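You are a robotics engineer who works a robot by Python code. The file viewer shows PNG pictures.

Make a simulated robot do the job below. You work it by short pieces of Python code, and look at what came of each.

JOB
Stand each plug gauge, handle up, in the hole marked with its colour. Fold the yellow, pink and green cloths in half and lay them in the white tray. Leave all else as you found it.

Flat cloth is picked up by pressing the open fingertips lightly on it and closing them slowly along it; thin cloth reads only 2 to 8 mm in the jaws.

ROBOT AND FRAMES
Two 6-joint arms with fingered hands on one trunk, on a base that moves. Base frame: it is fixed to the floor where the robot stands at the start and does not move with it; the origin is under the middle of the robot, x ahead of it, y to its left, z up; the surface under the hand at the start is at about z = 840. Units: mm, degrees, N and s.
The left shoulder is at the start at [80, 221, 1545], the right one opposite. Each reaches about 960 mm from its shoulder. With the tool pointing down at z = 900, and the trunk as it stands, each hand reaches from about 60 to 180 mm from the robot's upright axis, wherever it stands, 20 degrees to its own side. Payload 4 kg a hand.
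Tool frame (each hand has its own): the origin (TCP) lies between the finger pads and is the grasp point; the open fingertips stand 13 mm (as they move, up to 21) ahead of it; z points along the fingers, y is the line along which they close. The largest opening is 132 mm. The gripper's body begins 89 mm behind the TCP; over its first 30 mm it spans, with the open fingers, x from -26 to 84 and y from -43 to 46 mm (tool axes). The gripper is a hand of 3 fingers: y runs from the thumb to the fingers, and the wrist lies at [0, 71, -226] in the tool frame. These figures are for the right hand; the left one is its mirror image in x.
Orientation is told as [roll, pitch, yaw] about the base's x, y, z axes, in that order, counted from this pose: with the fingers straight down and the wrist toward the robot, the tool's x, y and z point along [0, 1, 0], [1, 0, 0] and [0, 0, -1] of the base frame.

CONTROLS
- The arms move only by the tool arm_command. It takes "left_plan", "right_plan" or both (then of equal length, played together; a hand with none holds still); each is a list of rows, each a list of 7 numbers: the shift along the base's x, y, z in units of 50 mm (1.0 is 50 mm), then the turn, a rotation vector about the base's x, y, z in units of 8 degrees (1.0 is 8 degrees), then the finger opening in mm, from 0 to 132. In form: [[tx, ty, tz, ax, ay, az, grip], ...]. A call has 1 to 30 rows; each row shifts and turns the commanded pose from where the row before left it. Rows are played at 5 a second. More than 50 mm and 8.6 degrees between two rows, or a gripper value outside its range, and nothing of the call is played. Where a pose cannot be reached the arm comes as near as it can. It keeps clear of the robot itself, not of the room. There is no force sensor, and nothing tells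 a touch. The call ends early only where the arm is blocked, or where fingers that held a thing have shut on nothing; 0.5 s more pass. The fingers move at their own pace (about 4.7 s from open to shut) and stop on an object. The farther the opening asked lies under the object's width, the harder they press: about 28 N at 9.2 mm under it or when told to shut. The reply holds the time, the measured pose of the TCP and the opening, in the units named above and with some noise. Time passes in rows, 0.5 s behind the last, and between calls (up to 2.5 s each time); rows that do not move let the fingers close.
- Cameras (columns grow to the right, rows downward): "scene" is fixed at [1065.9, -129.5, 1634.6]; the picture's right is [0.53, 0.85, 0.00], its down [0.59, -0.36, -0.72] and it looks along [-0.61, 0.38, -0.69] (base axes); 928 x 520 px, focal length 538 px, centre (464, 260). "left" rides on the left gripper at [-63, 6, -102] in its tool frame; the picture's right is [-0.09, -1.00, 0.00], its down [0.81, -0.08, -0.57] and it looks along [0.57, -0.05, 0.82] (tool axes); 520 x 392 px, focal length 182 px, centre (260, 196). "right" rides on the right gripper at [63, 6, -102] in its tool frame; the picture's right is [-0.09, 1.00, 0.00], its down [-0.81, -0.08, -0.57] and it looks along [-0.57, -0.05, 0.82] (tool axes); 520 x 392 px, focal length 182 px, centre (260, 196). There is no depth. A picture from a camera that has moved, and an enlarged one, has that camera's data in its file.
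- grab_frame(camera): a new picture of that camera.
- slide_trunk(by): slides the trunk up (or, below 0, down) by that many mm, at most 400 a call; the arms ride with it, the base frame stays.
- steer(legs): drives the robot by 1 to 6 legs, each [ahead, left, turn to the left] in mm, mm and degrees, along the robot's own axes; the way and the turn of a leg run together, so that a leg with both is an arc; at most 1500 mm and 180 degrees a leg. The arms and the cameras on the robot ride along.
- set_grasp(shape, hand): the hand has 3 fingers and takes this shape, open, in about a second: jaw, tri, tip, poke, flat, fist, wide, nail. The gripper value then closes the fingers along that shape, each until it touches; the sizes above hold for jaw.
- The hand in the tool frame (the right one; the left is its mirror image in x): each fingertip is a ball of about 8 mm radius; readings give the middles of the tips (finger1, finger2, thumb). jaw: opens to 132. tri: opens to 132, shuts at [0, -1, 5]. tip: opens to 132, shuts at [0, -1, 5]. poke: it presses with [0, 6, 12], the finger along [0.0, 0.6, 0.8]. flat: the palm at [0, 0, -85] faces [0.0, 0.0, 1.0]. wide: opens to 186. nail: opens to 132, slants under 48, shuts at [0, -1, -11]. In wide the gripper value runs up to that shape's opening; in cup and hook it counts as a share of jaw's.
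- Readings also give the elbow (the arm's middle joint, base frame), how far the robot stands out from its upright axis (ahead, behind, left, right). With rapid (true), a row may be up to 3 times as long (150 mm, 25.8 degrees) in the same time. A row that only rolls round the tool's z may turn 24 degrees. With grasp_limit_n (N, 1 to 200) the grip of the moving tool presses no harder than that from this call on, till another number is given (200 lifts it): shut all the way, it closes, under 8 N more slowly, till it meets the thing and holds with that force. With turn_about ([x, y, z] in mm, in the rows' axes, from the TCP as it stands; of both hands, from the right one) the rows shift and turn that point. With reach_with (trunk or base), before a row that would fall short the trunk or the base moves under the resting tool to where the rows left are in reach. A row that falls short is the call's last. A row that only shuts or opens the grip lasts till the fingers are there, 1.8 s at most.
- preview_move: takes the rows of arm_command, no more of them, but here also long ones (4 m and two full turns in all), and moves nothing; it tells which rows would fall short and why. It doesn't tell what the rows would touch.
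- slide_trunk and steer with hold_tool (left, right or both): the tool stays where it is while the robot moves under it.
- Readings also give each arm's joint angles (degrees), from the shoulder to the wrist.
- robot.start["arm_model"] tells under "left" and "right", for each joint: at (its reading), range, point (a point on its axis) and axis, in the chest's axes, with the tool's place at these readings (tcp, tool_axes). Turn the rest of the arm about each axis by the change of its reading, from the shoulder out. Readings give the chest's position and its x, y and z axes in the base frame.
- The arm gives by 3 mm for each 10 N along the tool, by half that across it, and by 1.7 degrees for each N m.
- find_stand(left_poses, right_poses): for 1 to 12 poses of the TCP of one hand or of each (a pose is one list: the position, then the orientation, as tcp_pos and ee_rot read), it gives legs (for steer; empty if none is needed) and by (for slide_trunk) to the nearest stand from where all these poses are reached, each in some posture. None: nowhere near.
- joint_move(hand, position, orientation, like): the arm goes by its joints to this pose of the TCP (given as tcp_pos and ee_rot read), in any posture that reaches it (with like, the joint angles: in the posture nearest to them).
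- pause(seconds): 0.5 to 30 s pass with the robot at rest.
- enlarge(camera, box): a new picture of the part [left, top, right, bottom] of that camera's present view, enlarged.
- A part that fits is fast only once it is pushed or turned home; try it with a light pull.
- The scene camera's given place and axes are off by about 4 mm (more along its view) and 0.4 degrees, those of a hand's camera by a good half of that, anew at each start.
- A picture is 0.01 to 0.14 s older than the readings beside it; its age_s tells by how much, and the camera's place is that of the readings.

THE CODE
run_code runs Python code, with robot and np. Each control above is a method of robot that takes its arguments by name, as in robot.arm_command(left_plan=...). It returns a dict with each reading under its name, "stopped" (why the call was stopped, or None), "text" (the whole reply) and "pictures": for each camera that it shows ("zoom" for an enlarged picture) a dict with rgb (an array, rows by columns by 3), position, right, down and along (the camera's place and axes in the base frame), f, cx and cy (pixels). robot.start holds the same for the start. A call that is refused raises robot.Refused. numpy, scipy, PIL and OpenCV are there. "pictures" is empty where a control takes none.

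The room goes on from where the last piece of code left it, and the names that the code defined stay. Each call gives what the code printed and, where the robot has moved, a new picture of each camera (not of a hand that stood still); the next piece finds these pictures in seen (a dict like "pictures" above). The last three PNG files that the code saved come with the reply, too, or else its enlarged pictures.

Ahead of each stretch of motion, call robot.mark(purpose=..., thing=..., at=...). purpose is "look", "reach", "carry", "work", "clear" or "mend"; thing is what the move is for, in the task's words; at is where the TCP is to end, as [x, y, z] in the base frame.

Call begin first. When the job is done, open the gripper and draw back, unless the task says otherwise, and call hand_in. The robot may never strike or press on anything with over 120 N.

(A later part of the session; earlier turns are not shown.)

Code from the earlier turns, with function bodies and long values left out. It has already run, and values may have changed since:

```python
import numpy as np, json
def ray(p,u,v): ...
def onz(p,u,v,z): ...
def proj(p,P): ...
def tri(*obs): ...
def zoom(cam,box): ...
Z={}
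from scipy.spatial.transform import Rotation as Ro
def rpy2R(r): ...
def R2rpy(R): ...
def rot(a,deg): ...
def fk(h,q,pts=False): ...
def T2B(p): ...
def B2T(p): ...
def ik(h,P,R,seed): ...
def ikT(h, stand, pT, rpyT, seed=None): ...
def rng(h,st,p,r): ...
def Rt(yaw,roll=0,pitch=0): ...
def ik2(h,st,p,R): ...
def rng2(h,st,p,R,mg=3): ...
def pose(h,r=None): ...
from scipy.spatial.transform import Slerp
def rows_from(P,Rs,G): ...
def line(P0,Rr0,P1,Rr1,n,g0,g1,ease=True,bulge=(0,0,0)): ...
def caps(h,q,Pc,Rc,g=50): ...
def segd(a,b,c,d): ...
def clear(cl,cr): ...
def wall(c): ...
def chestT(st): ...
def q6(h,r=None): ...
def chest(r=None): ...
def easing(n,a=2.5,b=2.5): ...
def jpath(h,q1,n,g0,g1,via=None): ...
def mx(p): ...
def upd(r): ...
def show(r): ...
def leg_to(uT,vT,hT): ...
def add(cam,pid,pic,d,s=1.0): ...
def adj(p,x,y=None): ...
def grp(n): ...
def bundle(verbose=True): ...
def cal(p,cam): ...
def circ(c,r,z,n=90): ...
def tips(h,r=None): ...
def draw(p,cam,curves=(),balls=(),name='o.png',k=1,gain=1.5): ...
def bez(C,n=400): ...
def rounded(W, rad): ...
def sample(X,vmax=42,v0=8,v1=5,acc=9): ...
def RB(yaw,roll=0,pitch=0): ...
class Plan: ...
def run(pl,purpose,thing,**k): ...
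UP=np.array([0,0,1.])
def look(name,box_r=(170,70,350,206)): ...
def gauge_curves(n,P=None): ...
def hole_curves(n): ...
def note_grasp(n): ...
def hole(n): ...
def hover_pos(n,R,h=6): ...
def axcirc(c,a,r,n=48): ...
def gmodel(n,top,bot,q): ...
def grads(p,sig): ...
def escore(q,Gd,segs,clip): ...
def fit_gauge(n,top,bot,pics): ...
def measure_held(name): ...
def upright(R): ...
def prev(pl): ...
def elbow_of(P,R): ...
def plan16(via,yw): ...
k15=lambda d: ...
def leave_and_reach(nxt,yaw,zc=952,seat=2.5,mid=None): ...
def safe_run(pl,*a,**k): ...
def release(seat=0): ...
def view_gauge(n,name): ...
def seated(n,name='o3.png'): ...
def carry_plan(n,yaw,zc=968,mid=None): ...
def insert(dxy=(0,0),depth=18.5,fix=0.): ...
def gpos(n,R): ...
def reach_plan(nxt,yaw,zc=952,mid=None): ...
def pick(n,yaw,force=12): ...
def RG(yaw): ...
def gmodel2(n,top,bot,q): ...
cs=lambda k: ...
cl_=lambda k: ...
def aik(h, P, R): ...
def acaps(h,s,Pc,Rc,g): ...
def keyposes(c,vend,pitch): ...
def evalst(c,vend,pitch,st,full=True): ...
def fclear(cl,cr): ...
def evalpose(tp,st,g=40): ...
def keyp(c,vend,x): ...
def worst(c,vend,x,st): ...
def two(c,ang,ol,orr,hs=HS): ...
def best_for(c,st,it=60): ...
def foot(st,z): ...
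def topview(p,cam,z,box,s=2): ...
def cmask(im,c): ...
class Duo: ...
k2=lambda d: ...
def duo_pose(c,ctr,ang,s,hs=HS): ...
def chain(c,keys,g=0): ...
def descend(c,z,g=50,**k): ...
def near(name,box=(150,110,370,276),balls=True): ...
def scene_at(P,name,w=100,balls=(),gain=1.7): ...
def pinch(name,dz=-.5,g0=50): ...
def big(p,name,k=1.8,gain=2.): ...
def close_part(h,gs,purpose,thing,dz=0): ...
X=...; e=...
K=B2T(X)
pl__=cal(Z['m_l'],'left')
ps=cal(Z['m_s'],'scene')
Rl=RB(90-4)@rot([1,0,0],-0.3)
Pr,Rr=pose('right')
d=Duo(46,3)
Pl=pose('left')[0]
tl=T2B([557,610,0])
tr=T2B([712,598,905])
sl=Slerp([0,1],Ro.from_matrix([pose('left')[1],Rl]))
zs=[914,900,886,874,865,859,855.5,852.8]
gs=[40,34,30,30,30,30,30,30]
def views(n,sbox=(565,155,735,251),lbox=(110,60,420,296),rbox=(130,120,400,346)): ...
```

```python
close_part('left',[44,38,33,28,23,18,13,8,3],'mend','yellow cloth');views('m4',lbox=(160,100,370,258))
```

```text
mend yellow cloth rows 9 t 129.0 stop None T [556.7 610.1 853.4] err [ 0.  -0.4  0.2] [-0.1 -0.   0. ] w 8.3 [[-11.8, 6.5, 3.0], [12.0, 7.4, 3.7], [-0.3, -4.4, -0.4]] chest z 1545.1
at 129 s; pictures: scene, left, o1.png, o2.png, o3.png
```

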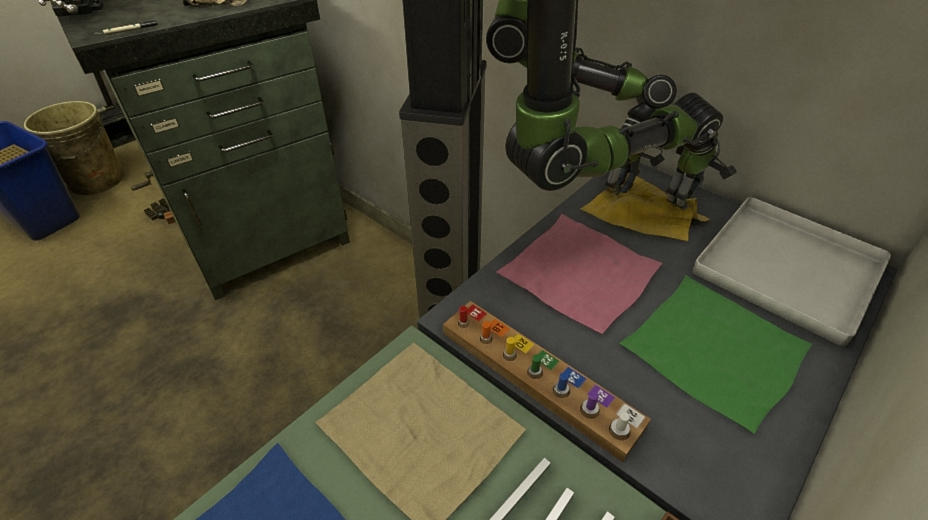

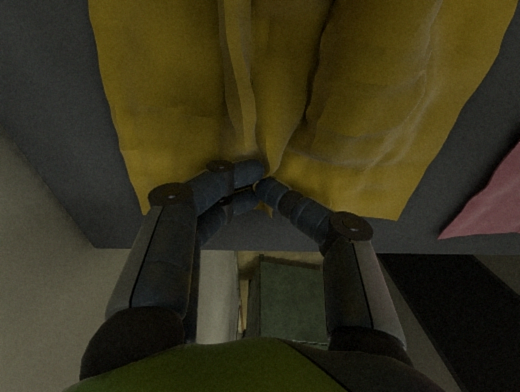

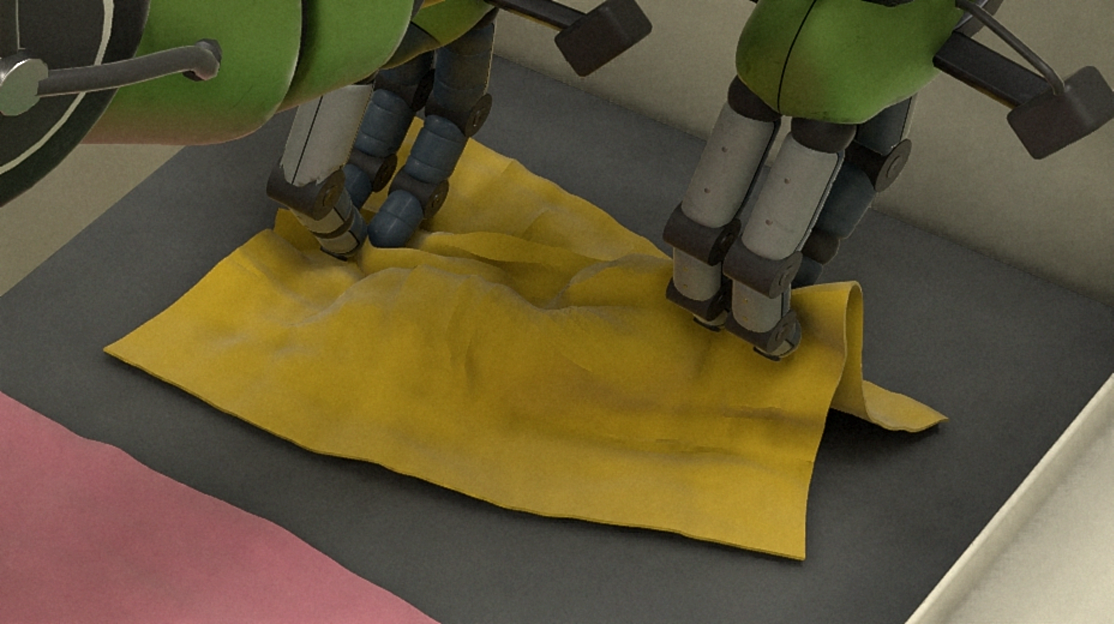

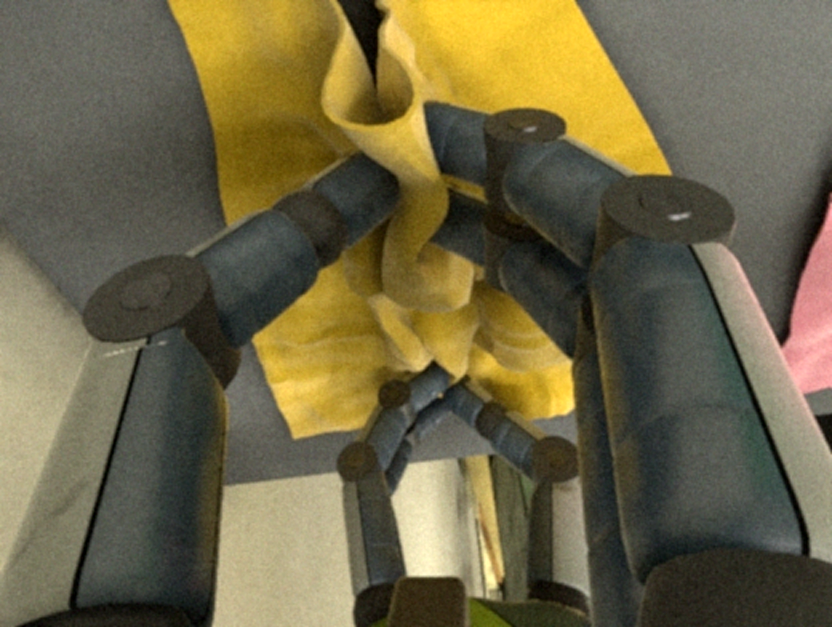

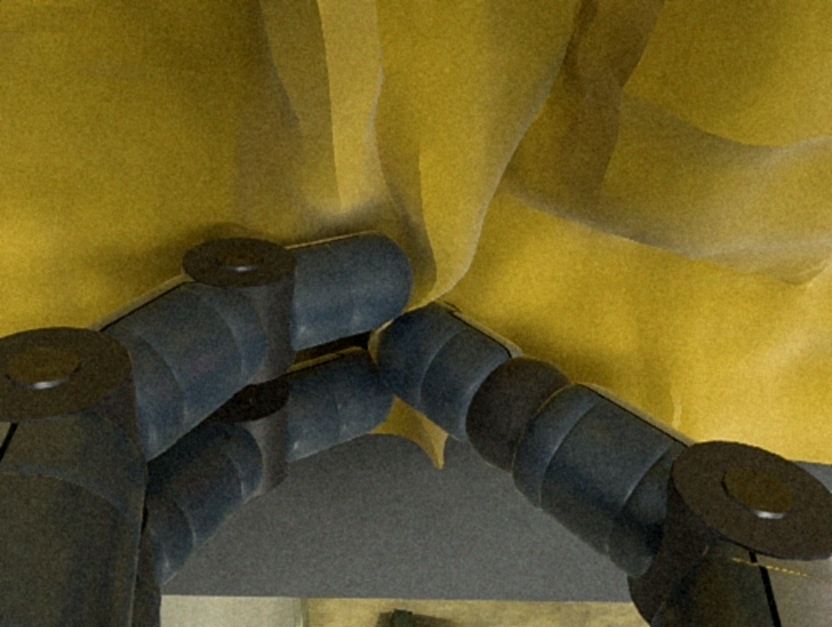

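```python
pl=Plan('left',3);P0=pl.P[0]
for z in(3,7,13,21,30): pl.P.append(P0+UP*z+T2B([-4,0,0])*z/30);pl.R.append(pl.R[0]);pl.G.append(3)
r=safe_run(pl,'mend','yellow cloth');views('m5',lbox=(160,100,370,258))
```

```text
mend yellow cloth rows 5 t 130.7 stop None T [552.5 609.8 882.7] err [-0.1 -0.3 -0.7] [0. 0. 0.] w 1.8 [[-11.5, 7.6, 4.2], [11.9, 8.1, 5.3], [-0.2, -5.5, 2.7]] chest z 1545.1
at 131 s; pictures: scene, left, o1.png, o2.png, o3.png
```

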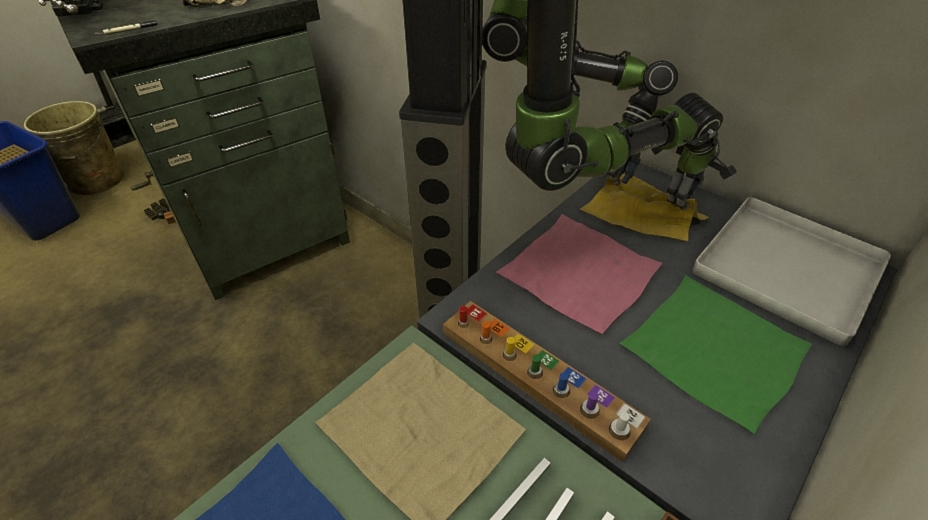

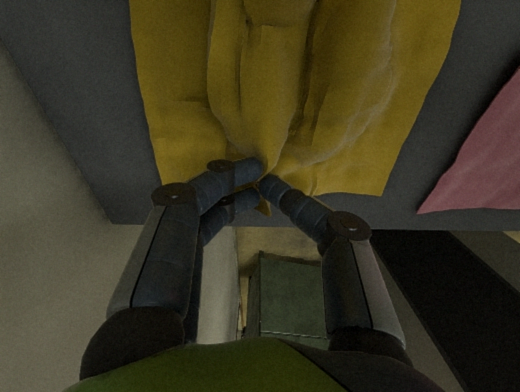

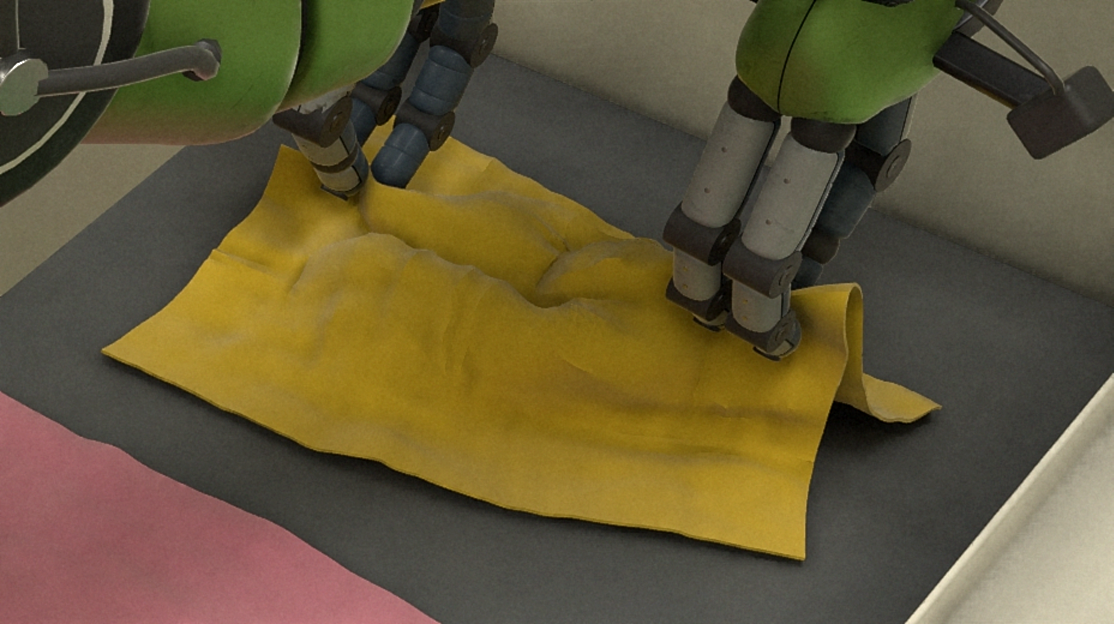

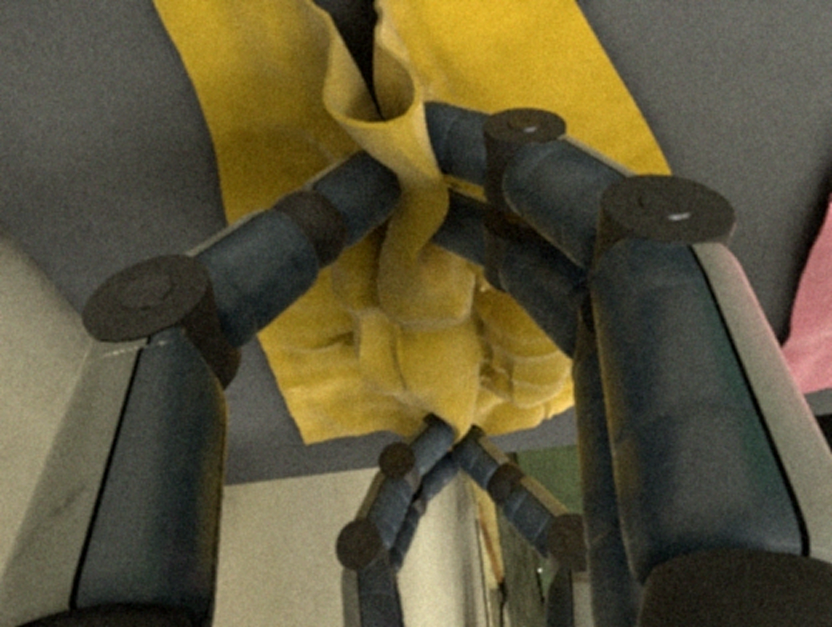

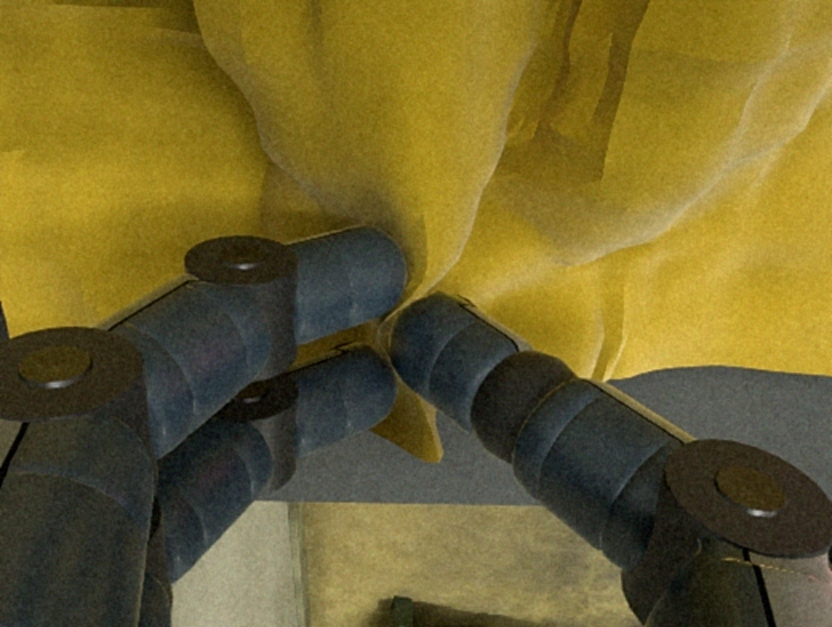

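```python
TILT=rot([1,0,0],-0.3)
def hold_pose(c,ctr,ang,s,hs,offl=(0,0,0),offr=(0,0,0)):
    tp=duo_pose(c,ctr,ang,s,hs);return {'left':(tp['left'][0]+T2B(offl),tp['left'][1]),'right':(tp['right'][0]+T2B(offr),tp['right'][1])}
tp=hold_pose('y',(642,608,992),-3,.3,87,offl=(0,0,18))
d=Duo(3,3).go({h:[tp[h][0]] for h in tp},{h:tp[h][1] for h in tp},vmax=18,v0=5,v1=5,acc=5);print(d.check())
d.run('work','yellow cloth');views('m6',sbox=(560,110,760,252),lbox=(110,0,420,236),rbox=(130,60,400,346))
```

```text
{'n': 10, 'steps': [array([17.4,  1.6]), array([12. ,  1.4])], 'lj6': (19, 10), 'lq4': (28, 10), 'rj7': (22, 0), 'arms': (31, 0), 'wall': (41, 0)}
work yellow cloth t 133.4 stop None chest [283.3, 446.6, 1545.1]
  left T [ 554.8  613.1 1010.4] err [-0.3  0.5  0.4] [ 0.1  0.1 -0. ] w 3.9 [[-12.0, 8.1, 3.8], [12.0, 9.0, 5.0], [0.7, -10.0, 4.3]]
  right T [728.8 603.1 992. ] err [-0.1 -0.4  0. ] [-0.1  0.  -0.2] w 1.8 [[11.8, 9.2, 4.8], [-11.7, 8.7, 5.2], [-1.0, -7.8, 4.0]]
at 134 s; pictures: scene, right, left, o1.png, o2.png, o3.png
```

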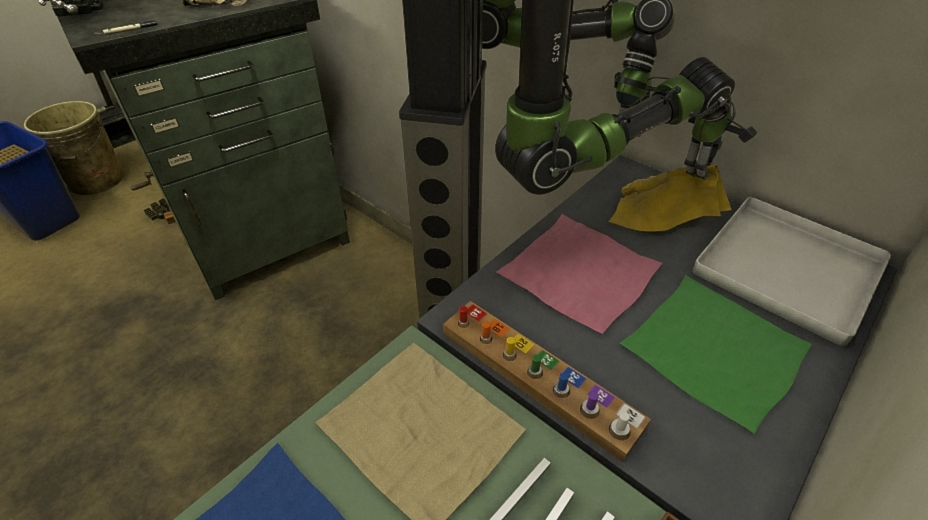

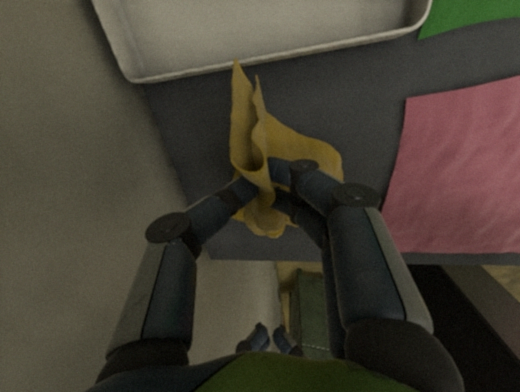

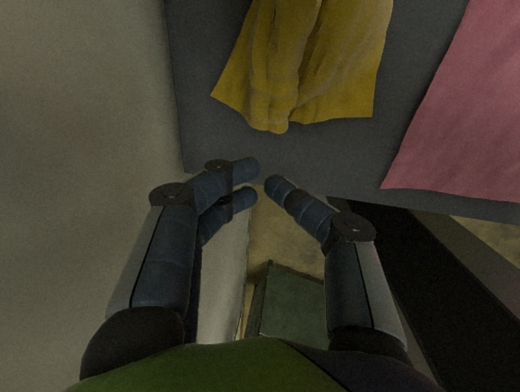

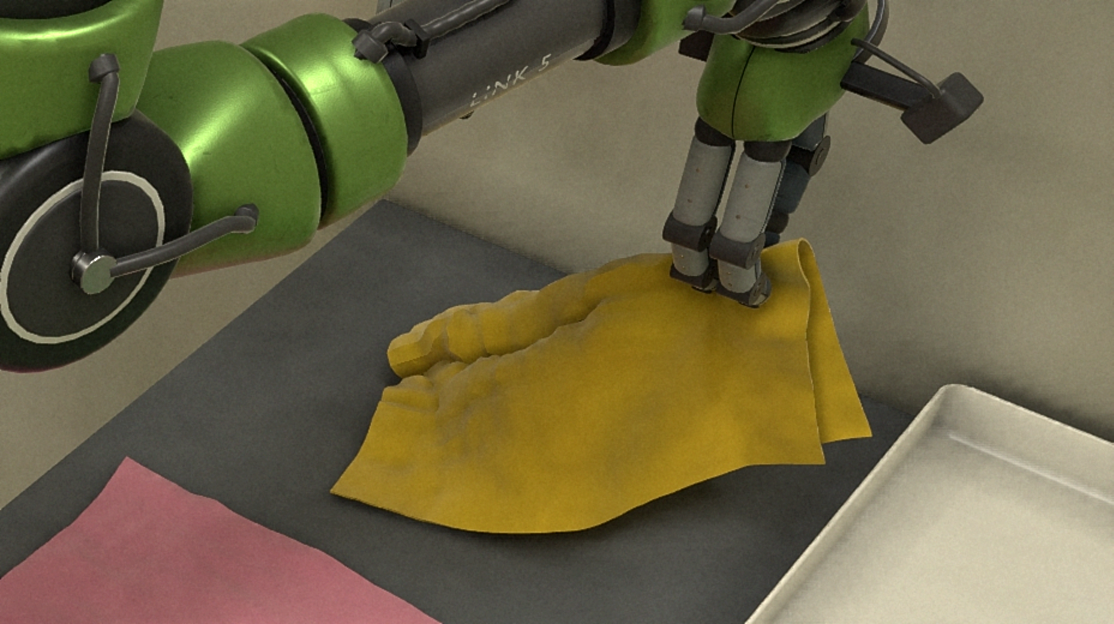

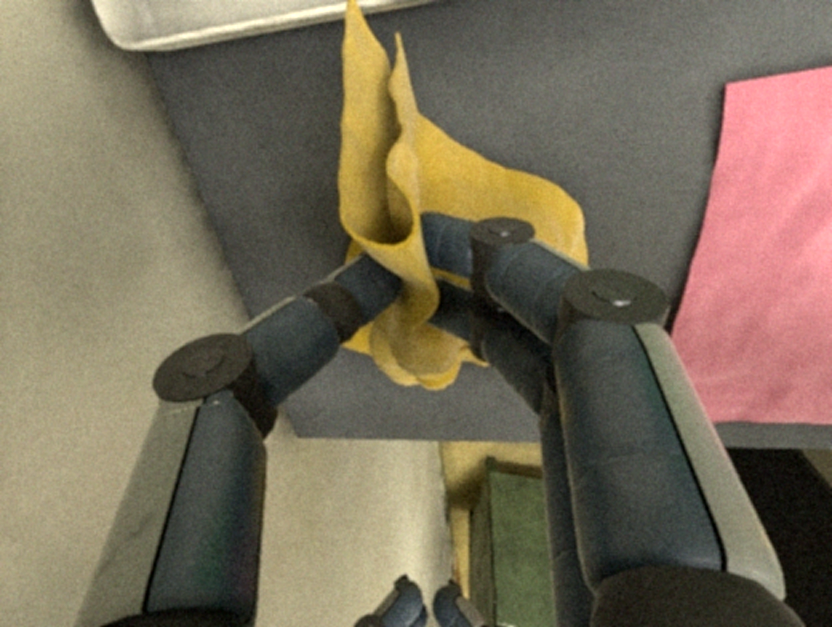

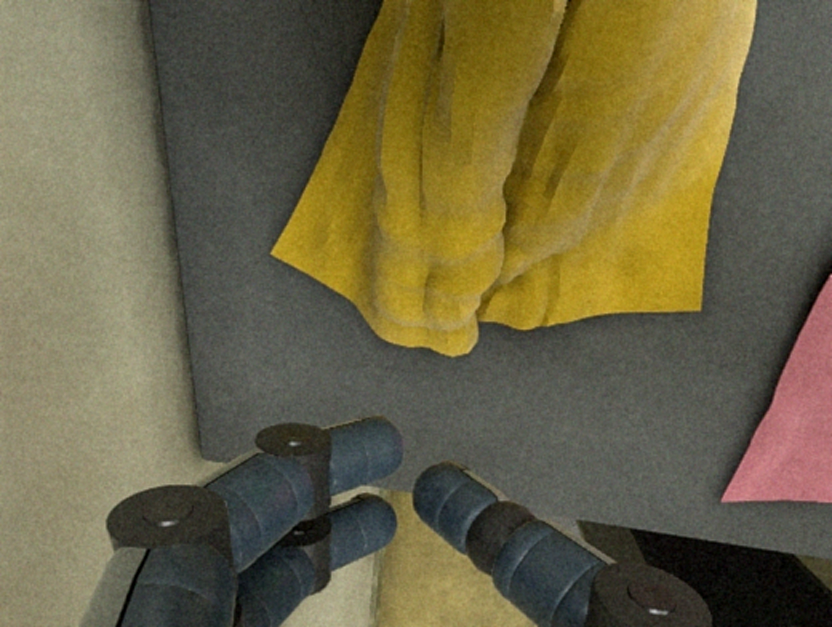

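```python
Z['n_l']=zoom('left',[200,60,390,170]);big(Z['n_l'],'o3.png',k=2);Z['n_s']=zoom('scene',[600,170,690,236]);big(Z['n_s'],'o1.png',k=1.2,gain=1.9)
pl__=cal(Z['m6l'],'left');ps=cal(Z['m6s'],'scene');pr_=cal(Z['m6r'],'right')
print('y1',B2T(onz(pl__,271/1.6,254/1.6,844)),'y4',B2T(onz(pl__,702/1.6,311/1.6,844)),B2T(onz(ps,331/1.2,492/1.2,844)))
for n,o in dict(y3=((ps,825/1.2,463/1.2),(pr_,398/1.6,33/1.6)),y2=((ps,872/1.2,436/1.2),(pr_,352/1.6,0)),crest=((ps,803/1.2,239/1.2),(pr_,383/1.6,244/1.6)),nearcrest=((ps,388/1.2,350/1.2),(pl__,462/1.6,355/1.6))).items():
    X,e=tri(*o);print(n,B2T(X),e)
```

```text
y1 [600.8 715.9 844. ] y4 [596.5 497.8 844. ] [597.3 499.7 844. ]
y3 [796.6 609.8 901.9] [array([-0.4, -0.1]), array([-0.1, -0.4])]
y2 [808.7 623.3 917. ] [array([-1.5, -0.1]), array([-0.7, -1.5])]
crest [ 751.6  602.6 1015.9] [array([0., 0.]), array([0. , 0.1])]
nearcrest [565.4 609.1 859.6] [array([-0.3, -0.1]), array([-0. , -0.2])]
at 134 s; pictures: o3.png, o1.png
```

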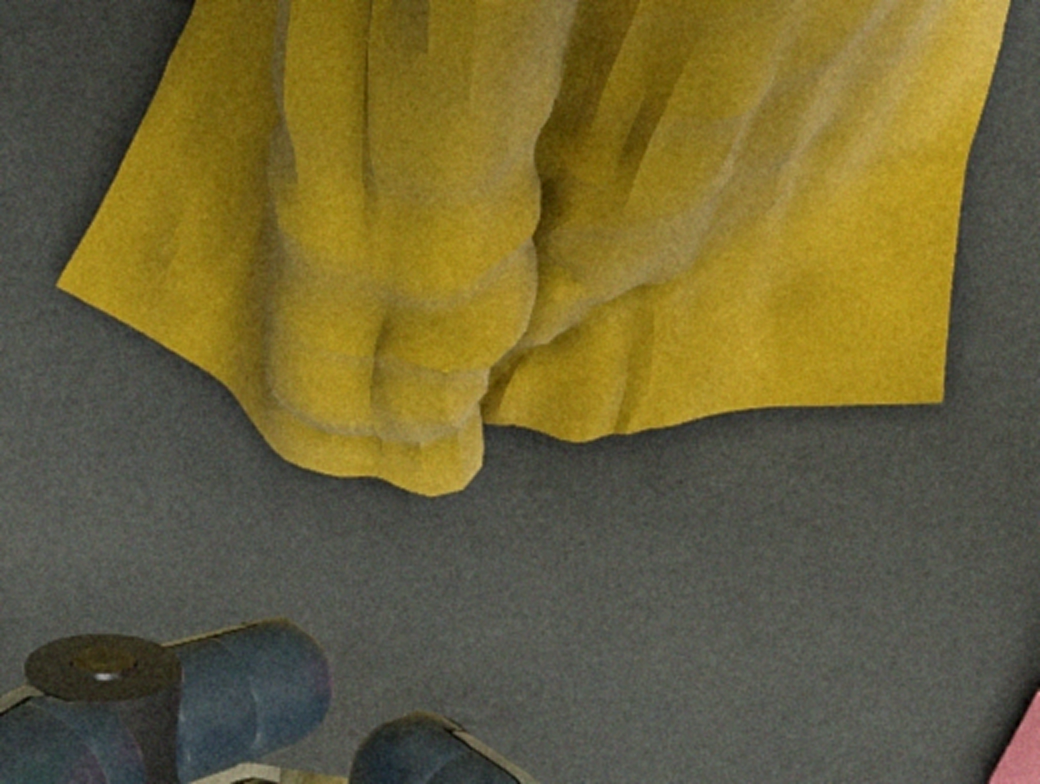

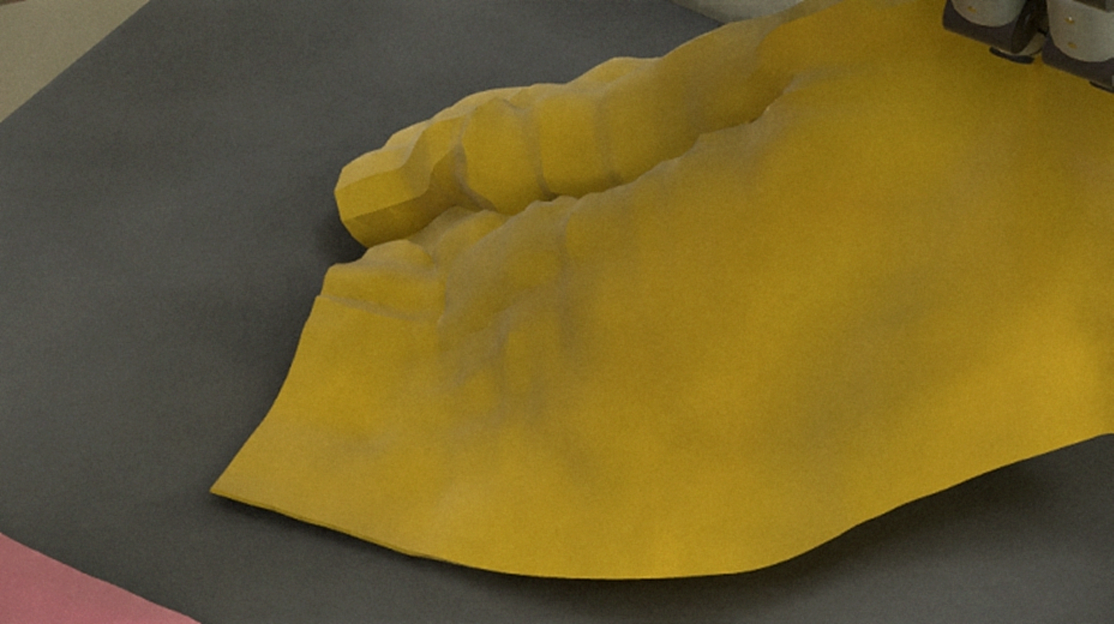

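```python
Rr=duo_pose('y',(640,606,940),-3,.1)['right'][1];Rl=RB(90-3)@rot([1,0,0],-0.3)
d=Duo(3,3).go({'left':[T2B([575,611,960]),T2B([600,610,925])],'right':[T2B([760,601,943])]},{'left':Rl,'right':Rr},vmax=14,v0=6,v1=5,acc=5)
n=len(d.pl['left'].G);d.pl['left'].G=[3]+list(np.minimum(50,np.linspace(12,70,n-1)))
print(d.check());d.run('mend','yellow cloth');views('m7',sbox=(580,140,760,252),lbox=(130,20,400,236),rbox=(130,60,400,346))
```

```text
{'n': 9, 'steps': [array([13.3,  1.5]), array([8. , 0.8])], 'lj6': (18, 0), 'lq4': (28, 0), 'arms': (28, 9), 'wall': (42, 9)}
mend yellow cloth t 136.2 stop None chest [283.7, 447.0, 1545.1]
  left T [601.  609.9 925.1] err [ 1.  -0.1  0.1] [ 0.2 -0.1 -0.1] w 49.9 [[-12.6, 33.4, 5.0], [11.8, 33.0, 4.6], [0.3, -34.2, 5.1]]
  right T [760.1 600.7 942.9] err [ 0.1 -0.3 -0.1] [ 0.1 -0.   0. ] w 1.8 [[11.8, 9.2, 4.8], [-11.7, 8.7, 5.2], [-1.0, -7.8, 4.0]]
at 136 s; pictures: scene, right, left, o1.png, o2.png, o3.png
```

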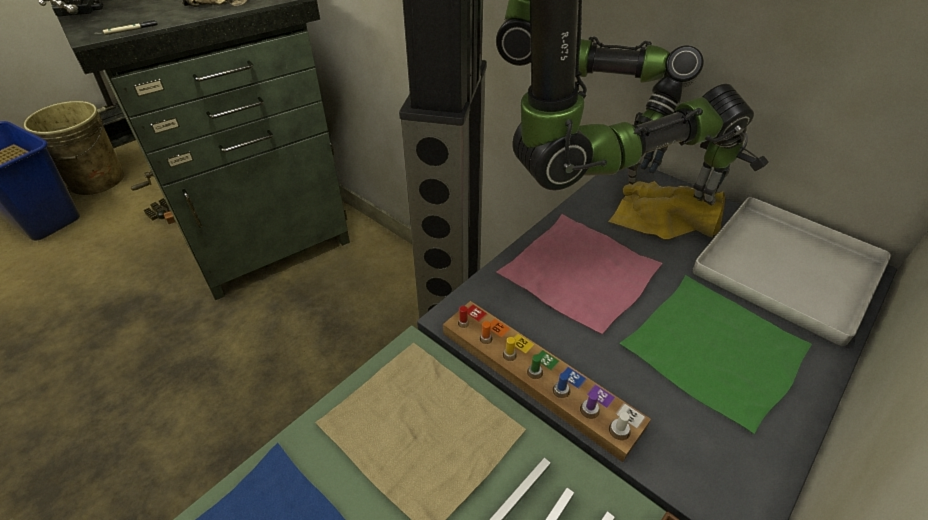

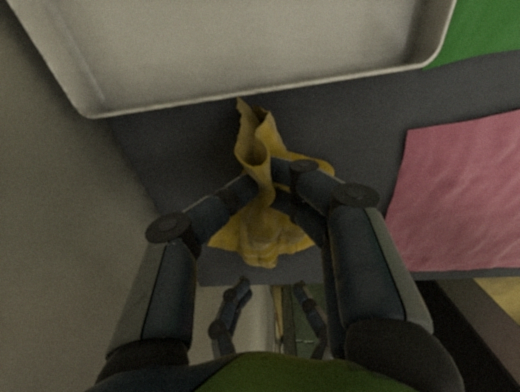

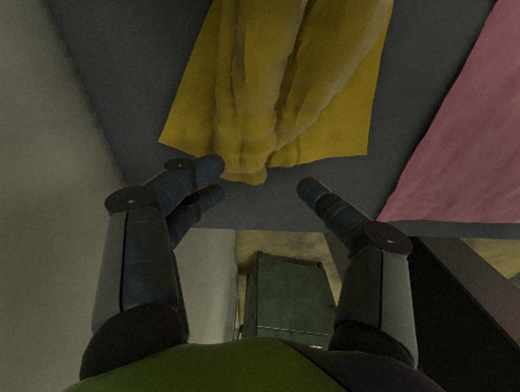

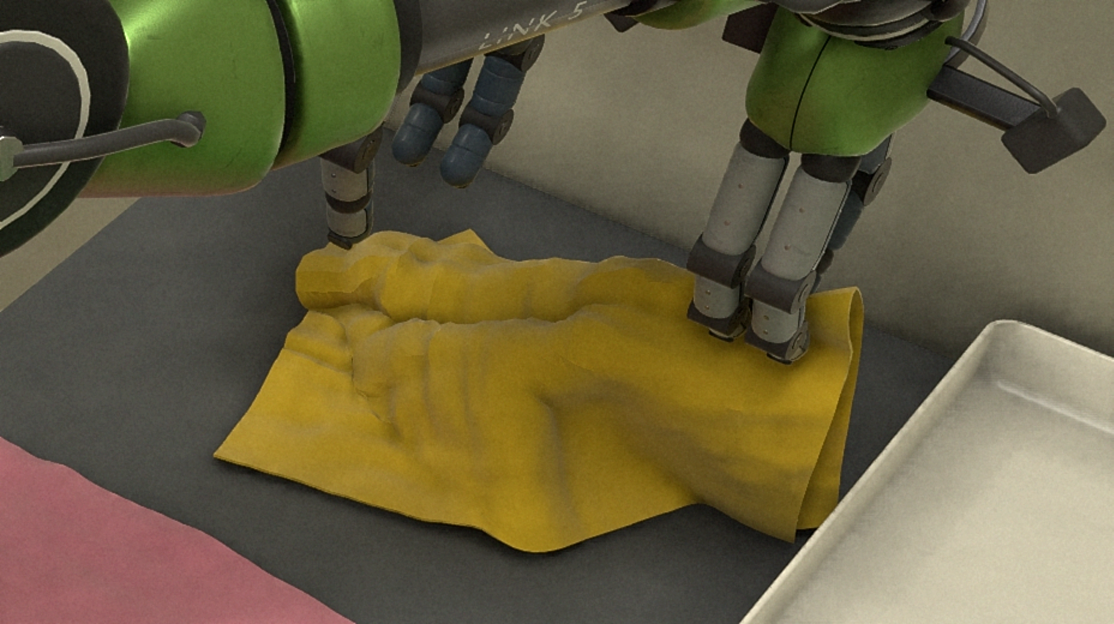

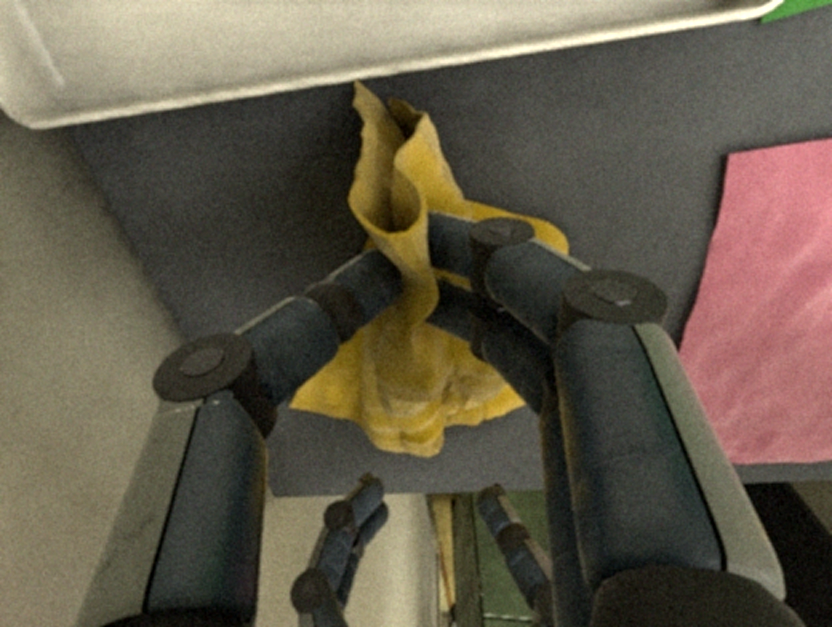

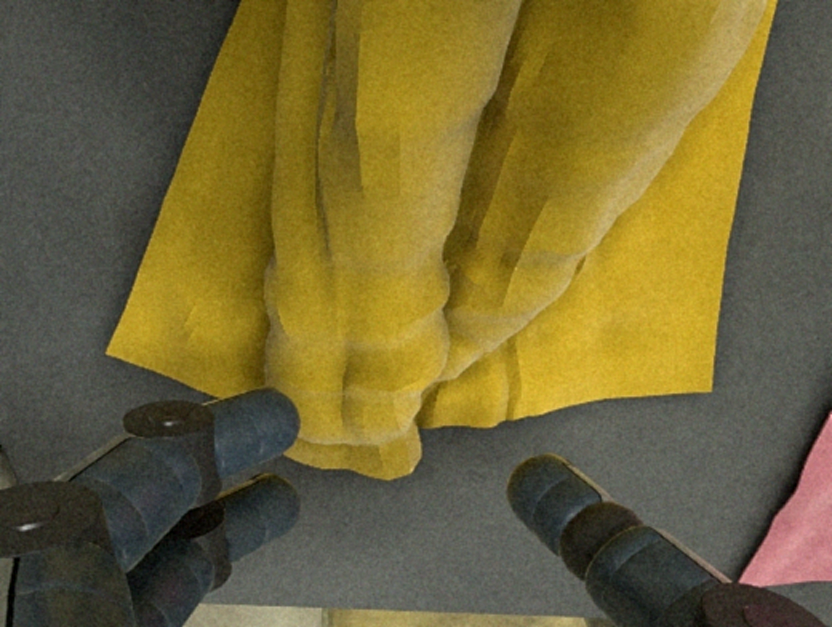

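```python
Rr=RB(-90,3,-10);Rl=RB(90,0,-35)
d=Duo(50,3).go({'left':[T2B([560,608,985])],'right':[T2B([752,601,1112])]},{'left':Rl,'right':Rr},vmax=20,v0=6,v1=5,acc=5)
print(d.check(),d.prev());d.run('mend','yellow cloth');views('m8',sbox=(590,70,810,242),lbox=(110,0,420,236),rbox=(110,20,420,300))
```

```text
{'n': 12, 'steps': [array([7.9, 3.8]), array([18.5,  1. ])], 'lj6': (20, 0), 'lq4': (43, 11), 'lbody': (-30, 10), 'arms': (27, 0), 'wall': (41, 5)} ["left hand would fall short: row 9, 10, 11 (row 9: the arm would meet the robot's body; short by 5.0 mm and 2.0 degrees; the last pose is in reach with the trunk moved by -650.0 mm; with reach_with the robot looks for a place from which the rows are in reach)"]
Traceback (most recent call last):
  File "code86", line 3, in <module>
    print(d.check(),d.prev());d.run('mend','yellow cloth');views('m8',sbox=(590,70,810,242),lbox=(110,0,420,236),rbox=(110,20,420,300))
                              ~~~~~^^^^^^^^^^^^^^^^^^^^^^^
  File "code58", line 24, in run
    t=s.prev();assert t[0].startswith('every'),t
                      ~~~~~~~~~~~~~~~^^^^^^^^^
AssertionError: ["left hand would fall short: row 9, 10, 11 (row 9: the arm would meet the robot's body; short by 5.0 mm and 2.0 degrees; the last pose is in reach with the trunk moved by -650.0 mm; with reach_with the robot looks for a place from which the rows are in reach)"]
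at 136 s; pictures: scene
```

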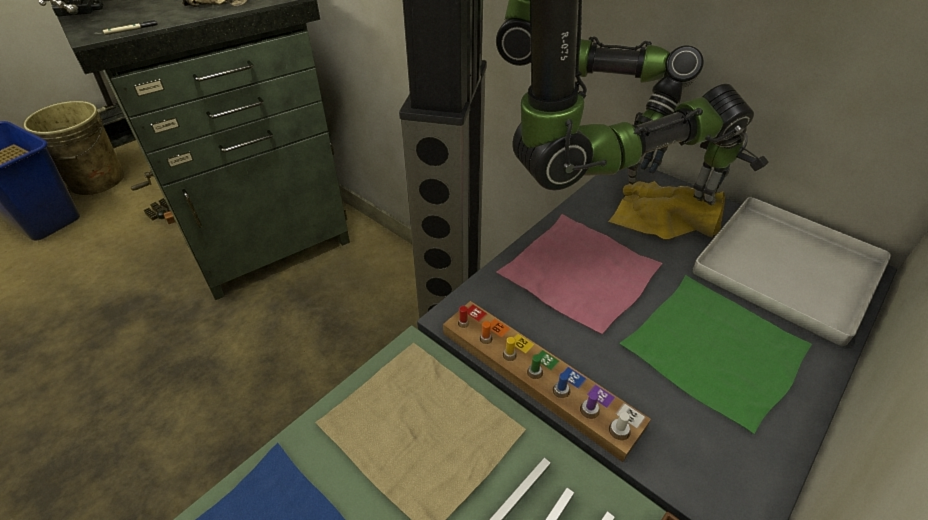

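```python
Rr=RB(-90,3,-10);Rl=RB(90,6,-35)
d=Duo(50,3).go({'left':[T2B([595,608,985]),T2B([645,606,1010])],'right':[T2B([762,601,1110]),T2B([850,601,1138])]},{'left':Rl,'right':Rr},rad={'left':[35],'right':[70]},vmax=24,v0=6,v1=5,acc=5)
print(d.check(),d.prev());d.run('mend','yellow cloth');views('m8',sbox=(640,70,880,262),lbox=(110,0,420,236),rbox=(110,20,420,300))
```

```text
{'n': 14, 'steps': [array([10.5,  3.4]), array([23.4,  0.9])], 'lj6': (20, 0), 'lq4': (39, 14), 'arms': (27, 0), 'wall': (42, 0)} ['every row is in reach']
mend yellow cloth t 140.1 stop None chest [283.8, 447.2, 1545.1]
  left T [ 644.9  606.5 1009.9] err [-0.1  0.5 -0.1] [-0.1  0.  -0.2] w 49.9 [[-12.6, 33.4, 5.0], [11.8, 33.0, 4.6], [0.3, -34.2, 5.1]]
  right T [ 849.8  601.7 1138.2] err [-0.2  0.7  0.2] [ 0.1  0.2 -0.1] w 1.8 [[11.8, 9.2, 4.8], [-11.7, 8.7, 5.2], [-1.0, -7.8, 4.0]]
at 141 s; pictures: scene, right, left, o1.png, o2.png, o3.png
```

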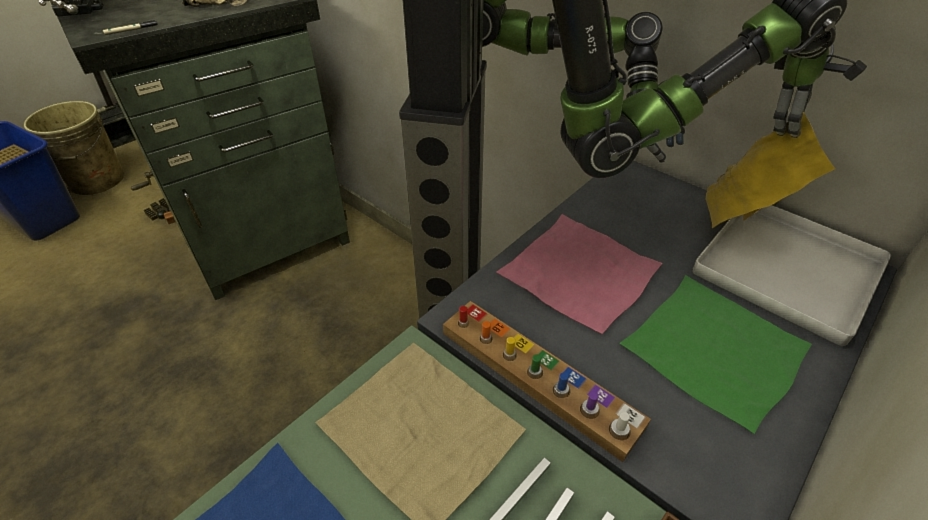

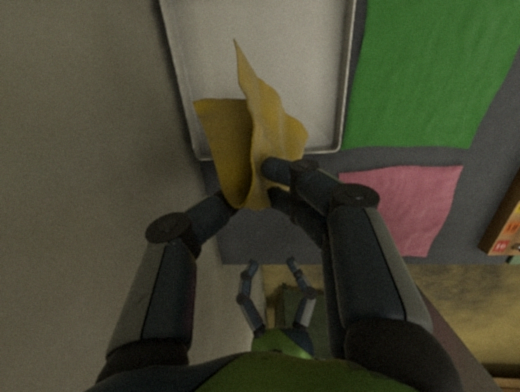

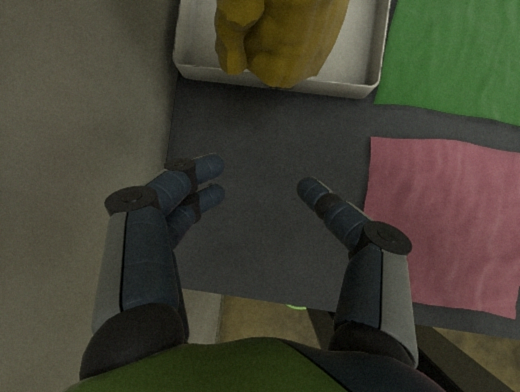

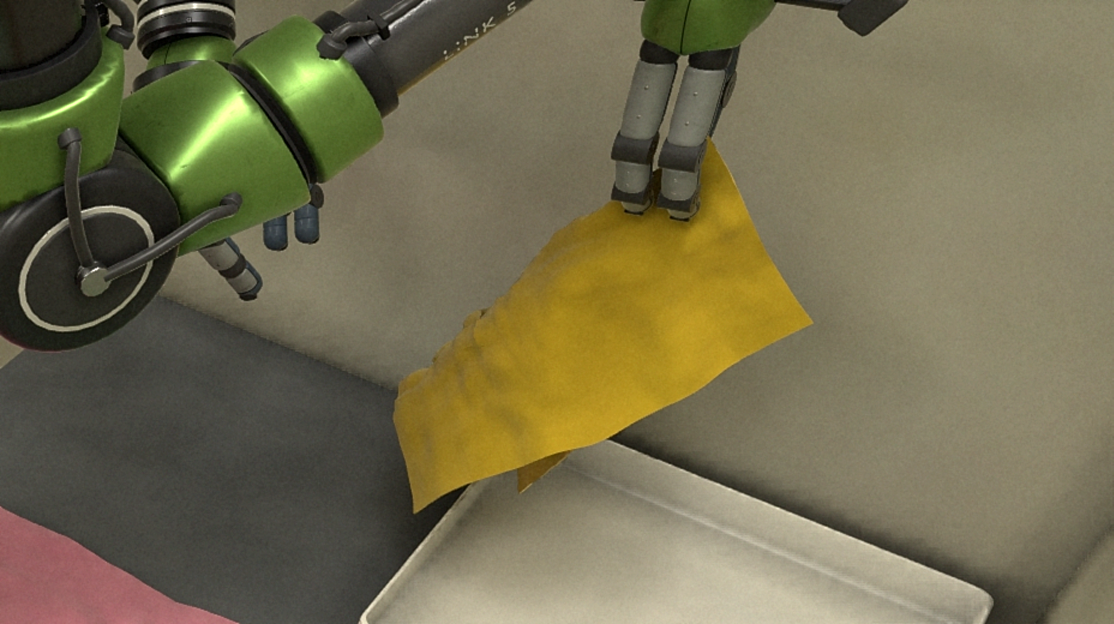

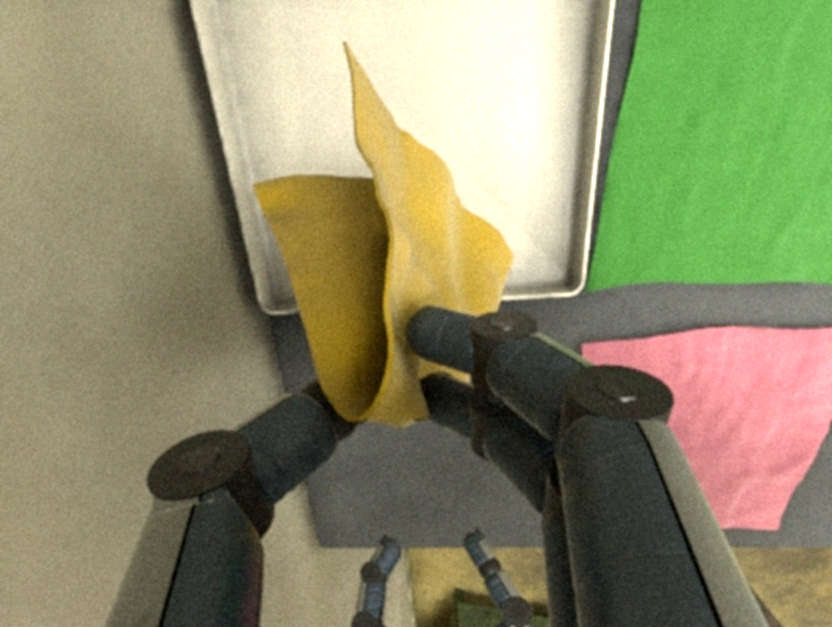

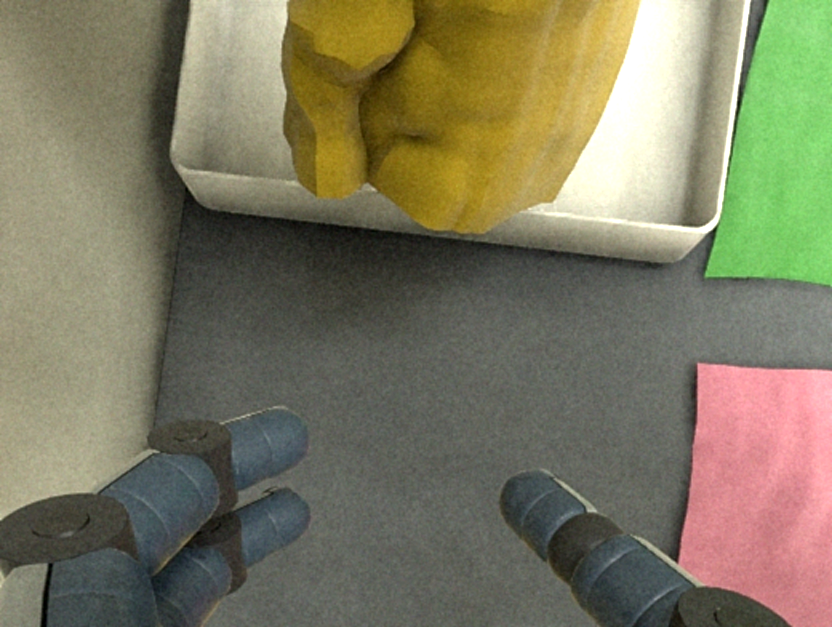

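```python
Z['h_s']=zoom('scene',[690,150,790,240]);big(Z['h_s'],'o1.png',k=1.3,gain=1.9);Z['h_l']=zoom('left',[195,0,365,128]);big(Z['h_l'],'o2.png',k=2)
Z['h_r']=zoom('right',[170,20,340,230]);big(Z['h_r'],'o3.png',k=2)
```

```text
at 141 s; pictures: o1.png, o2.png, o3.png
```

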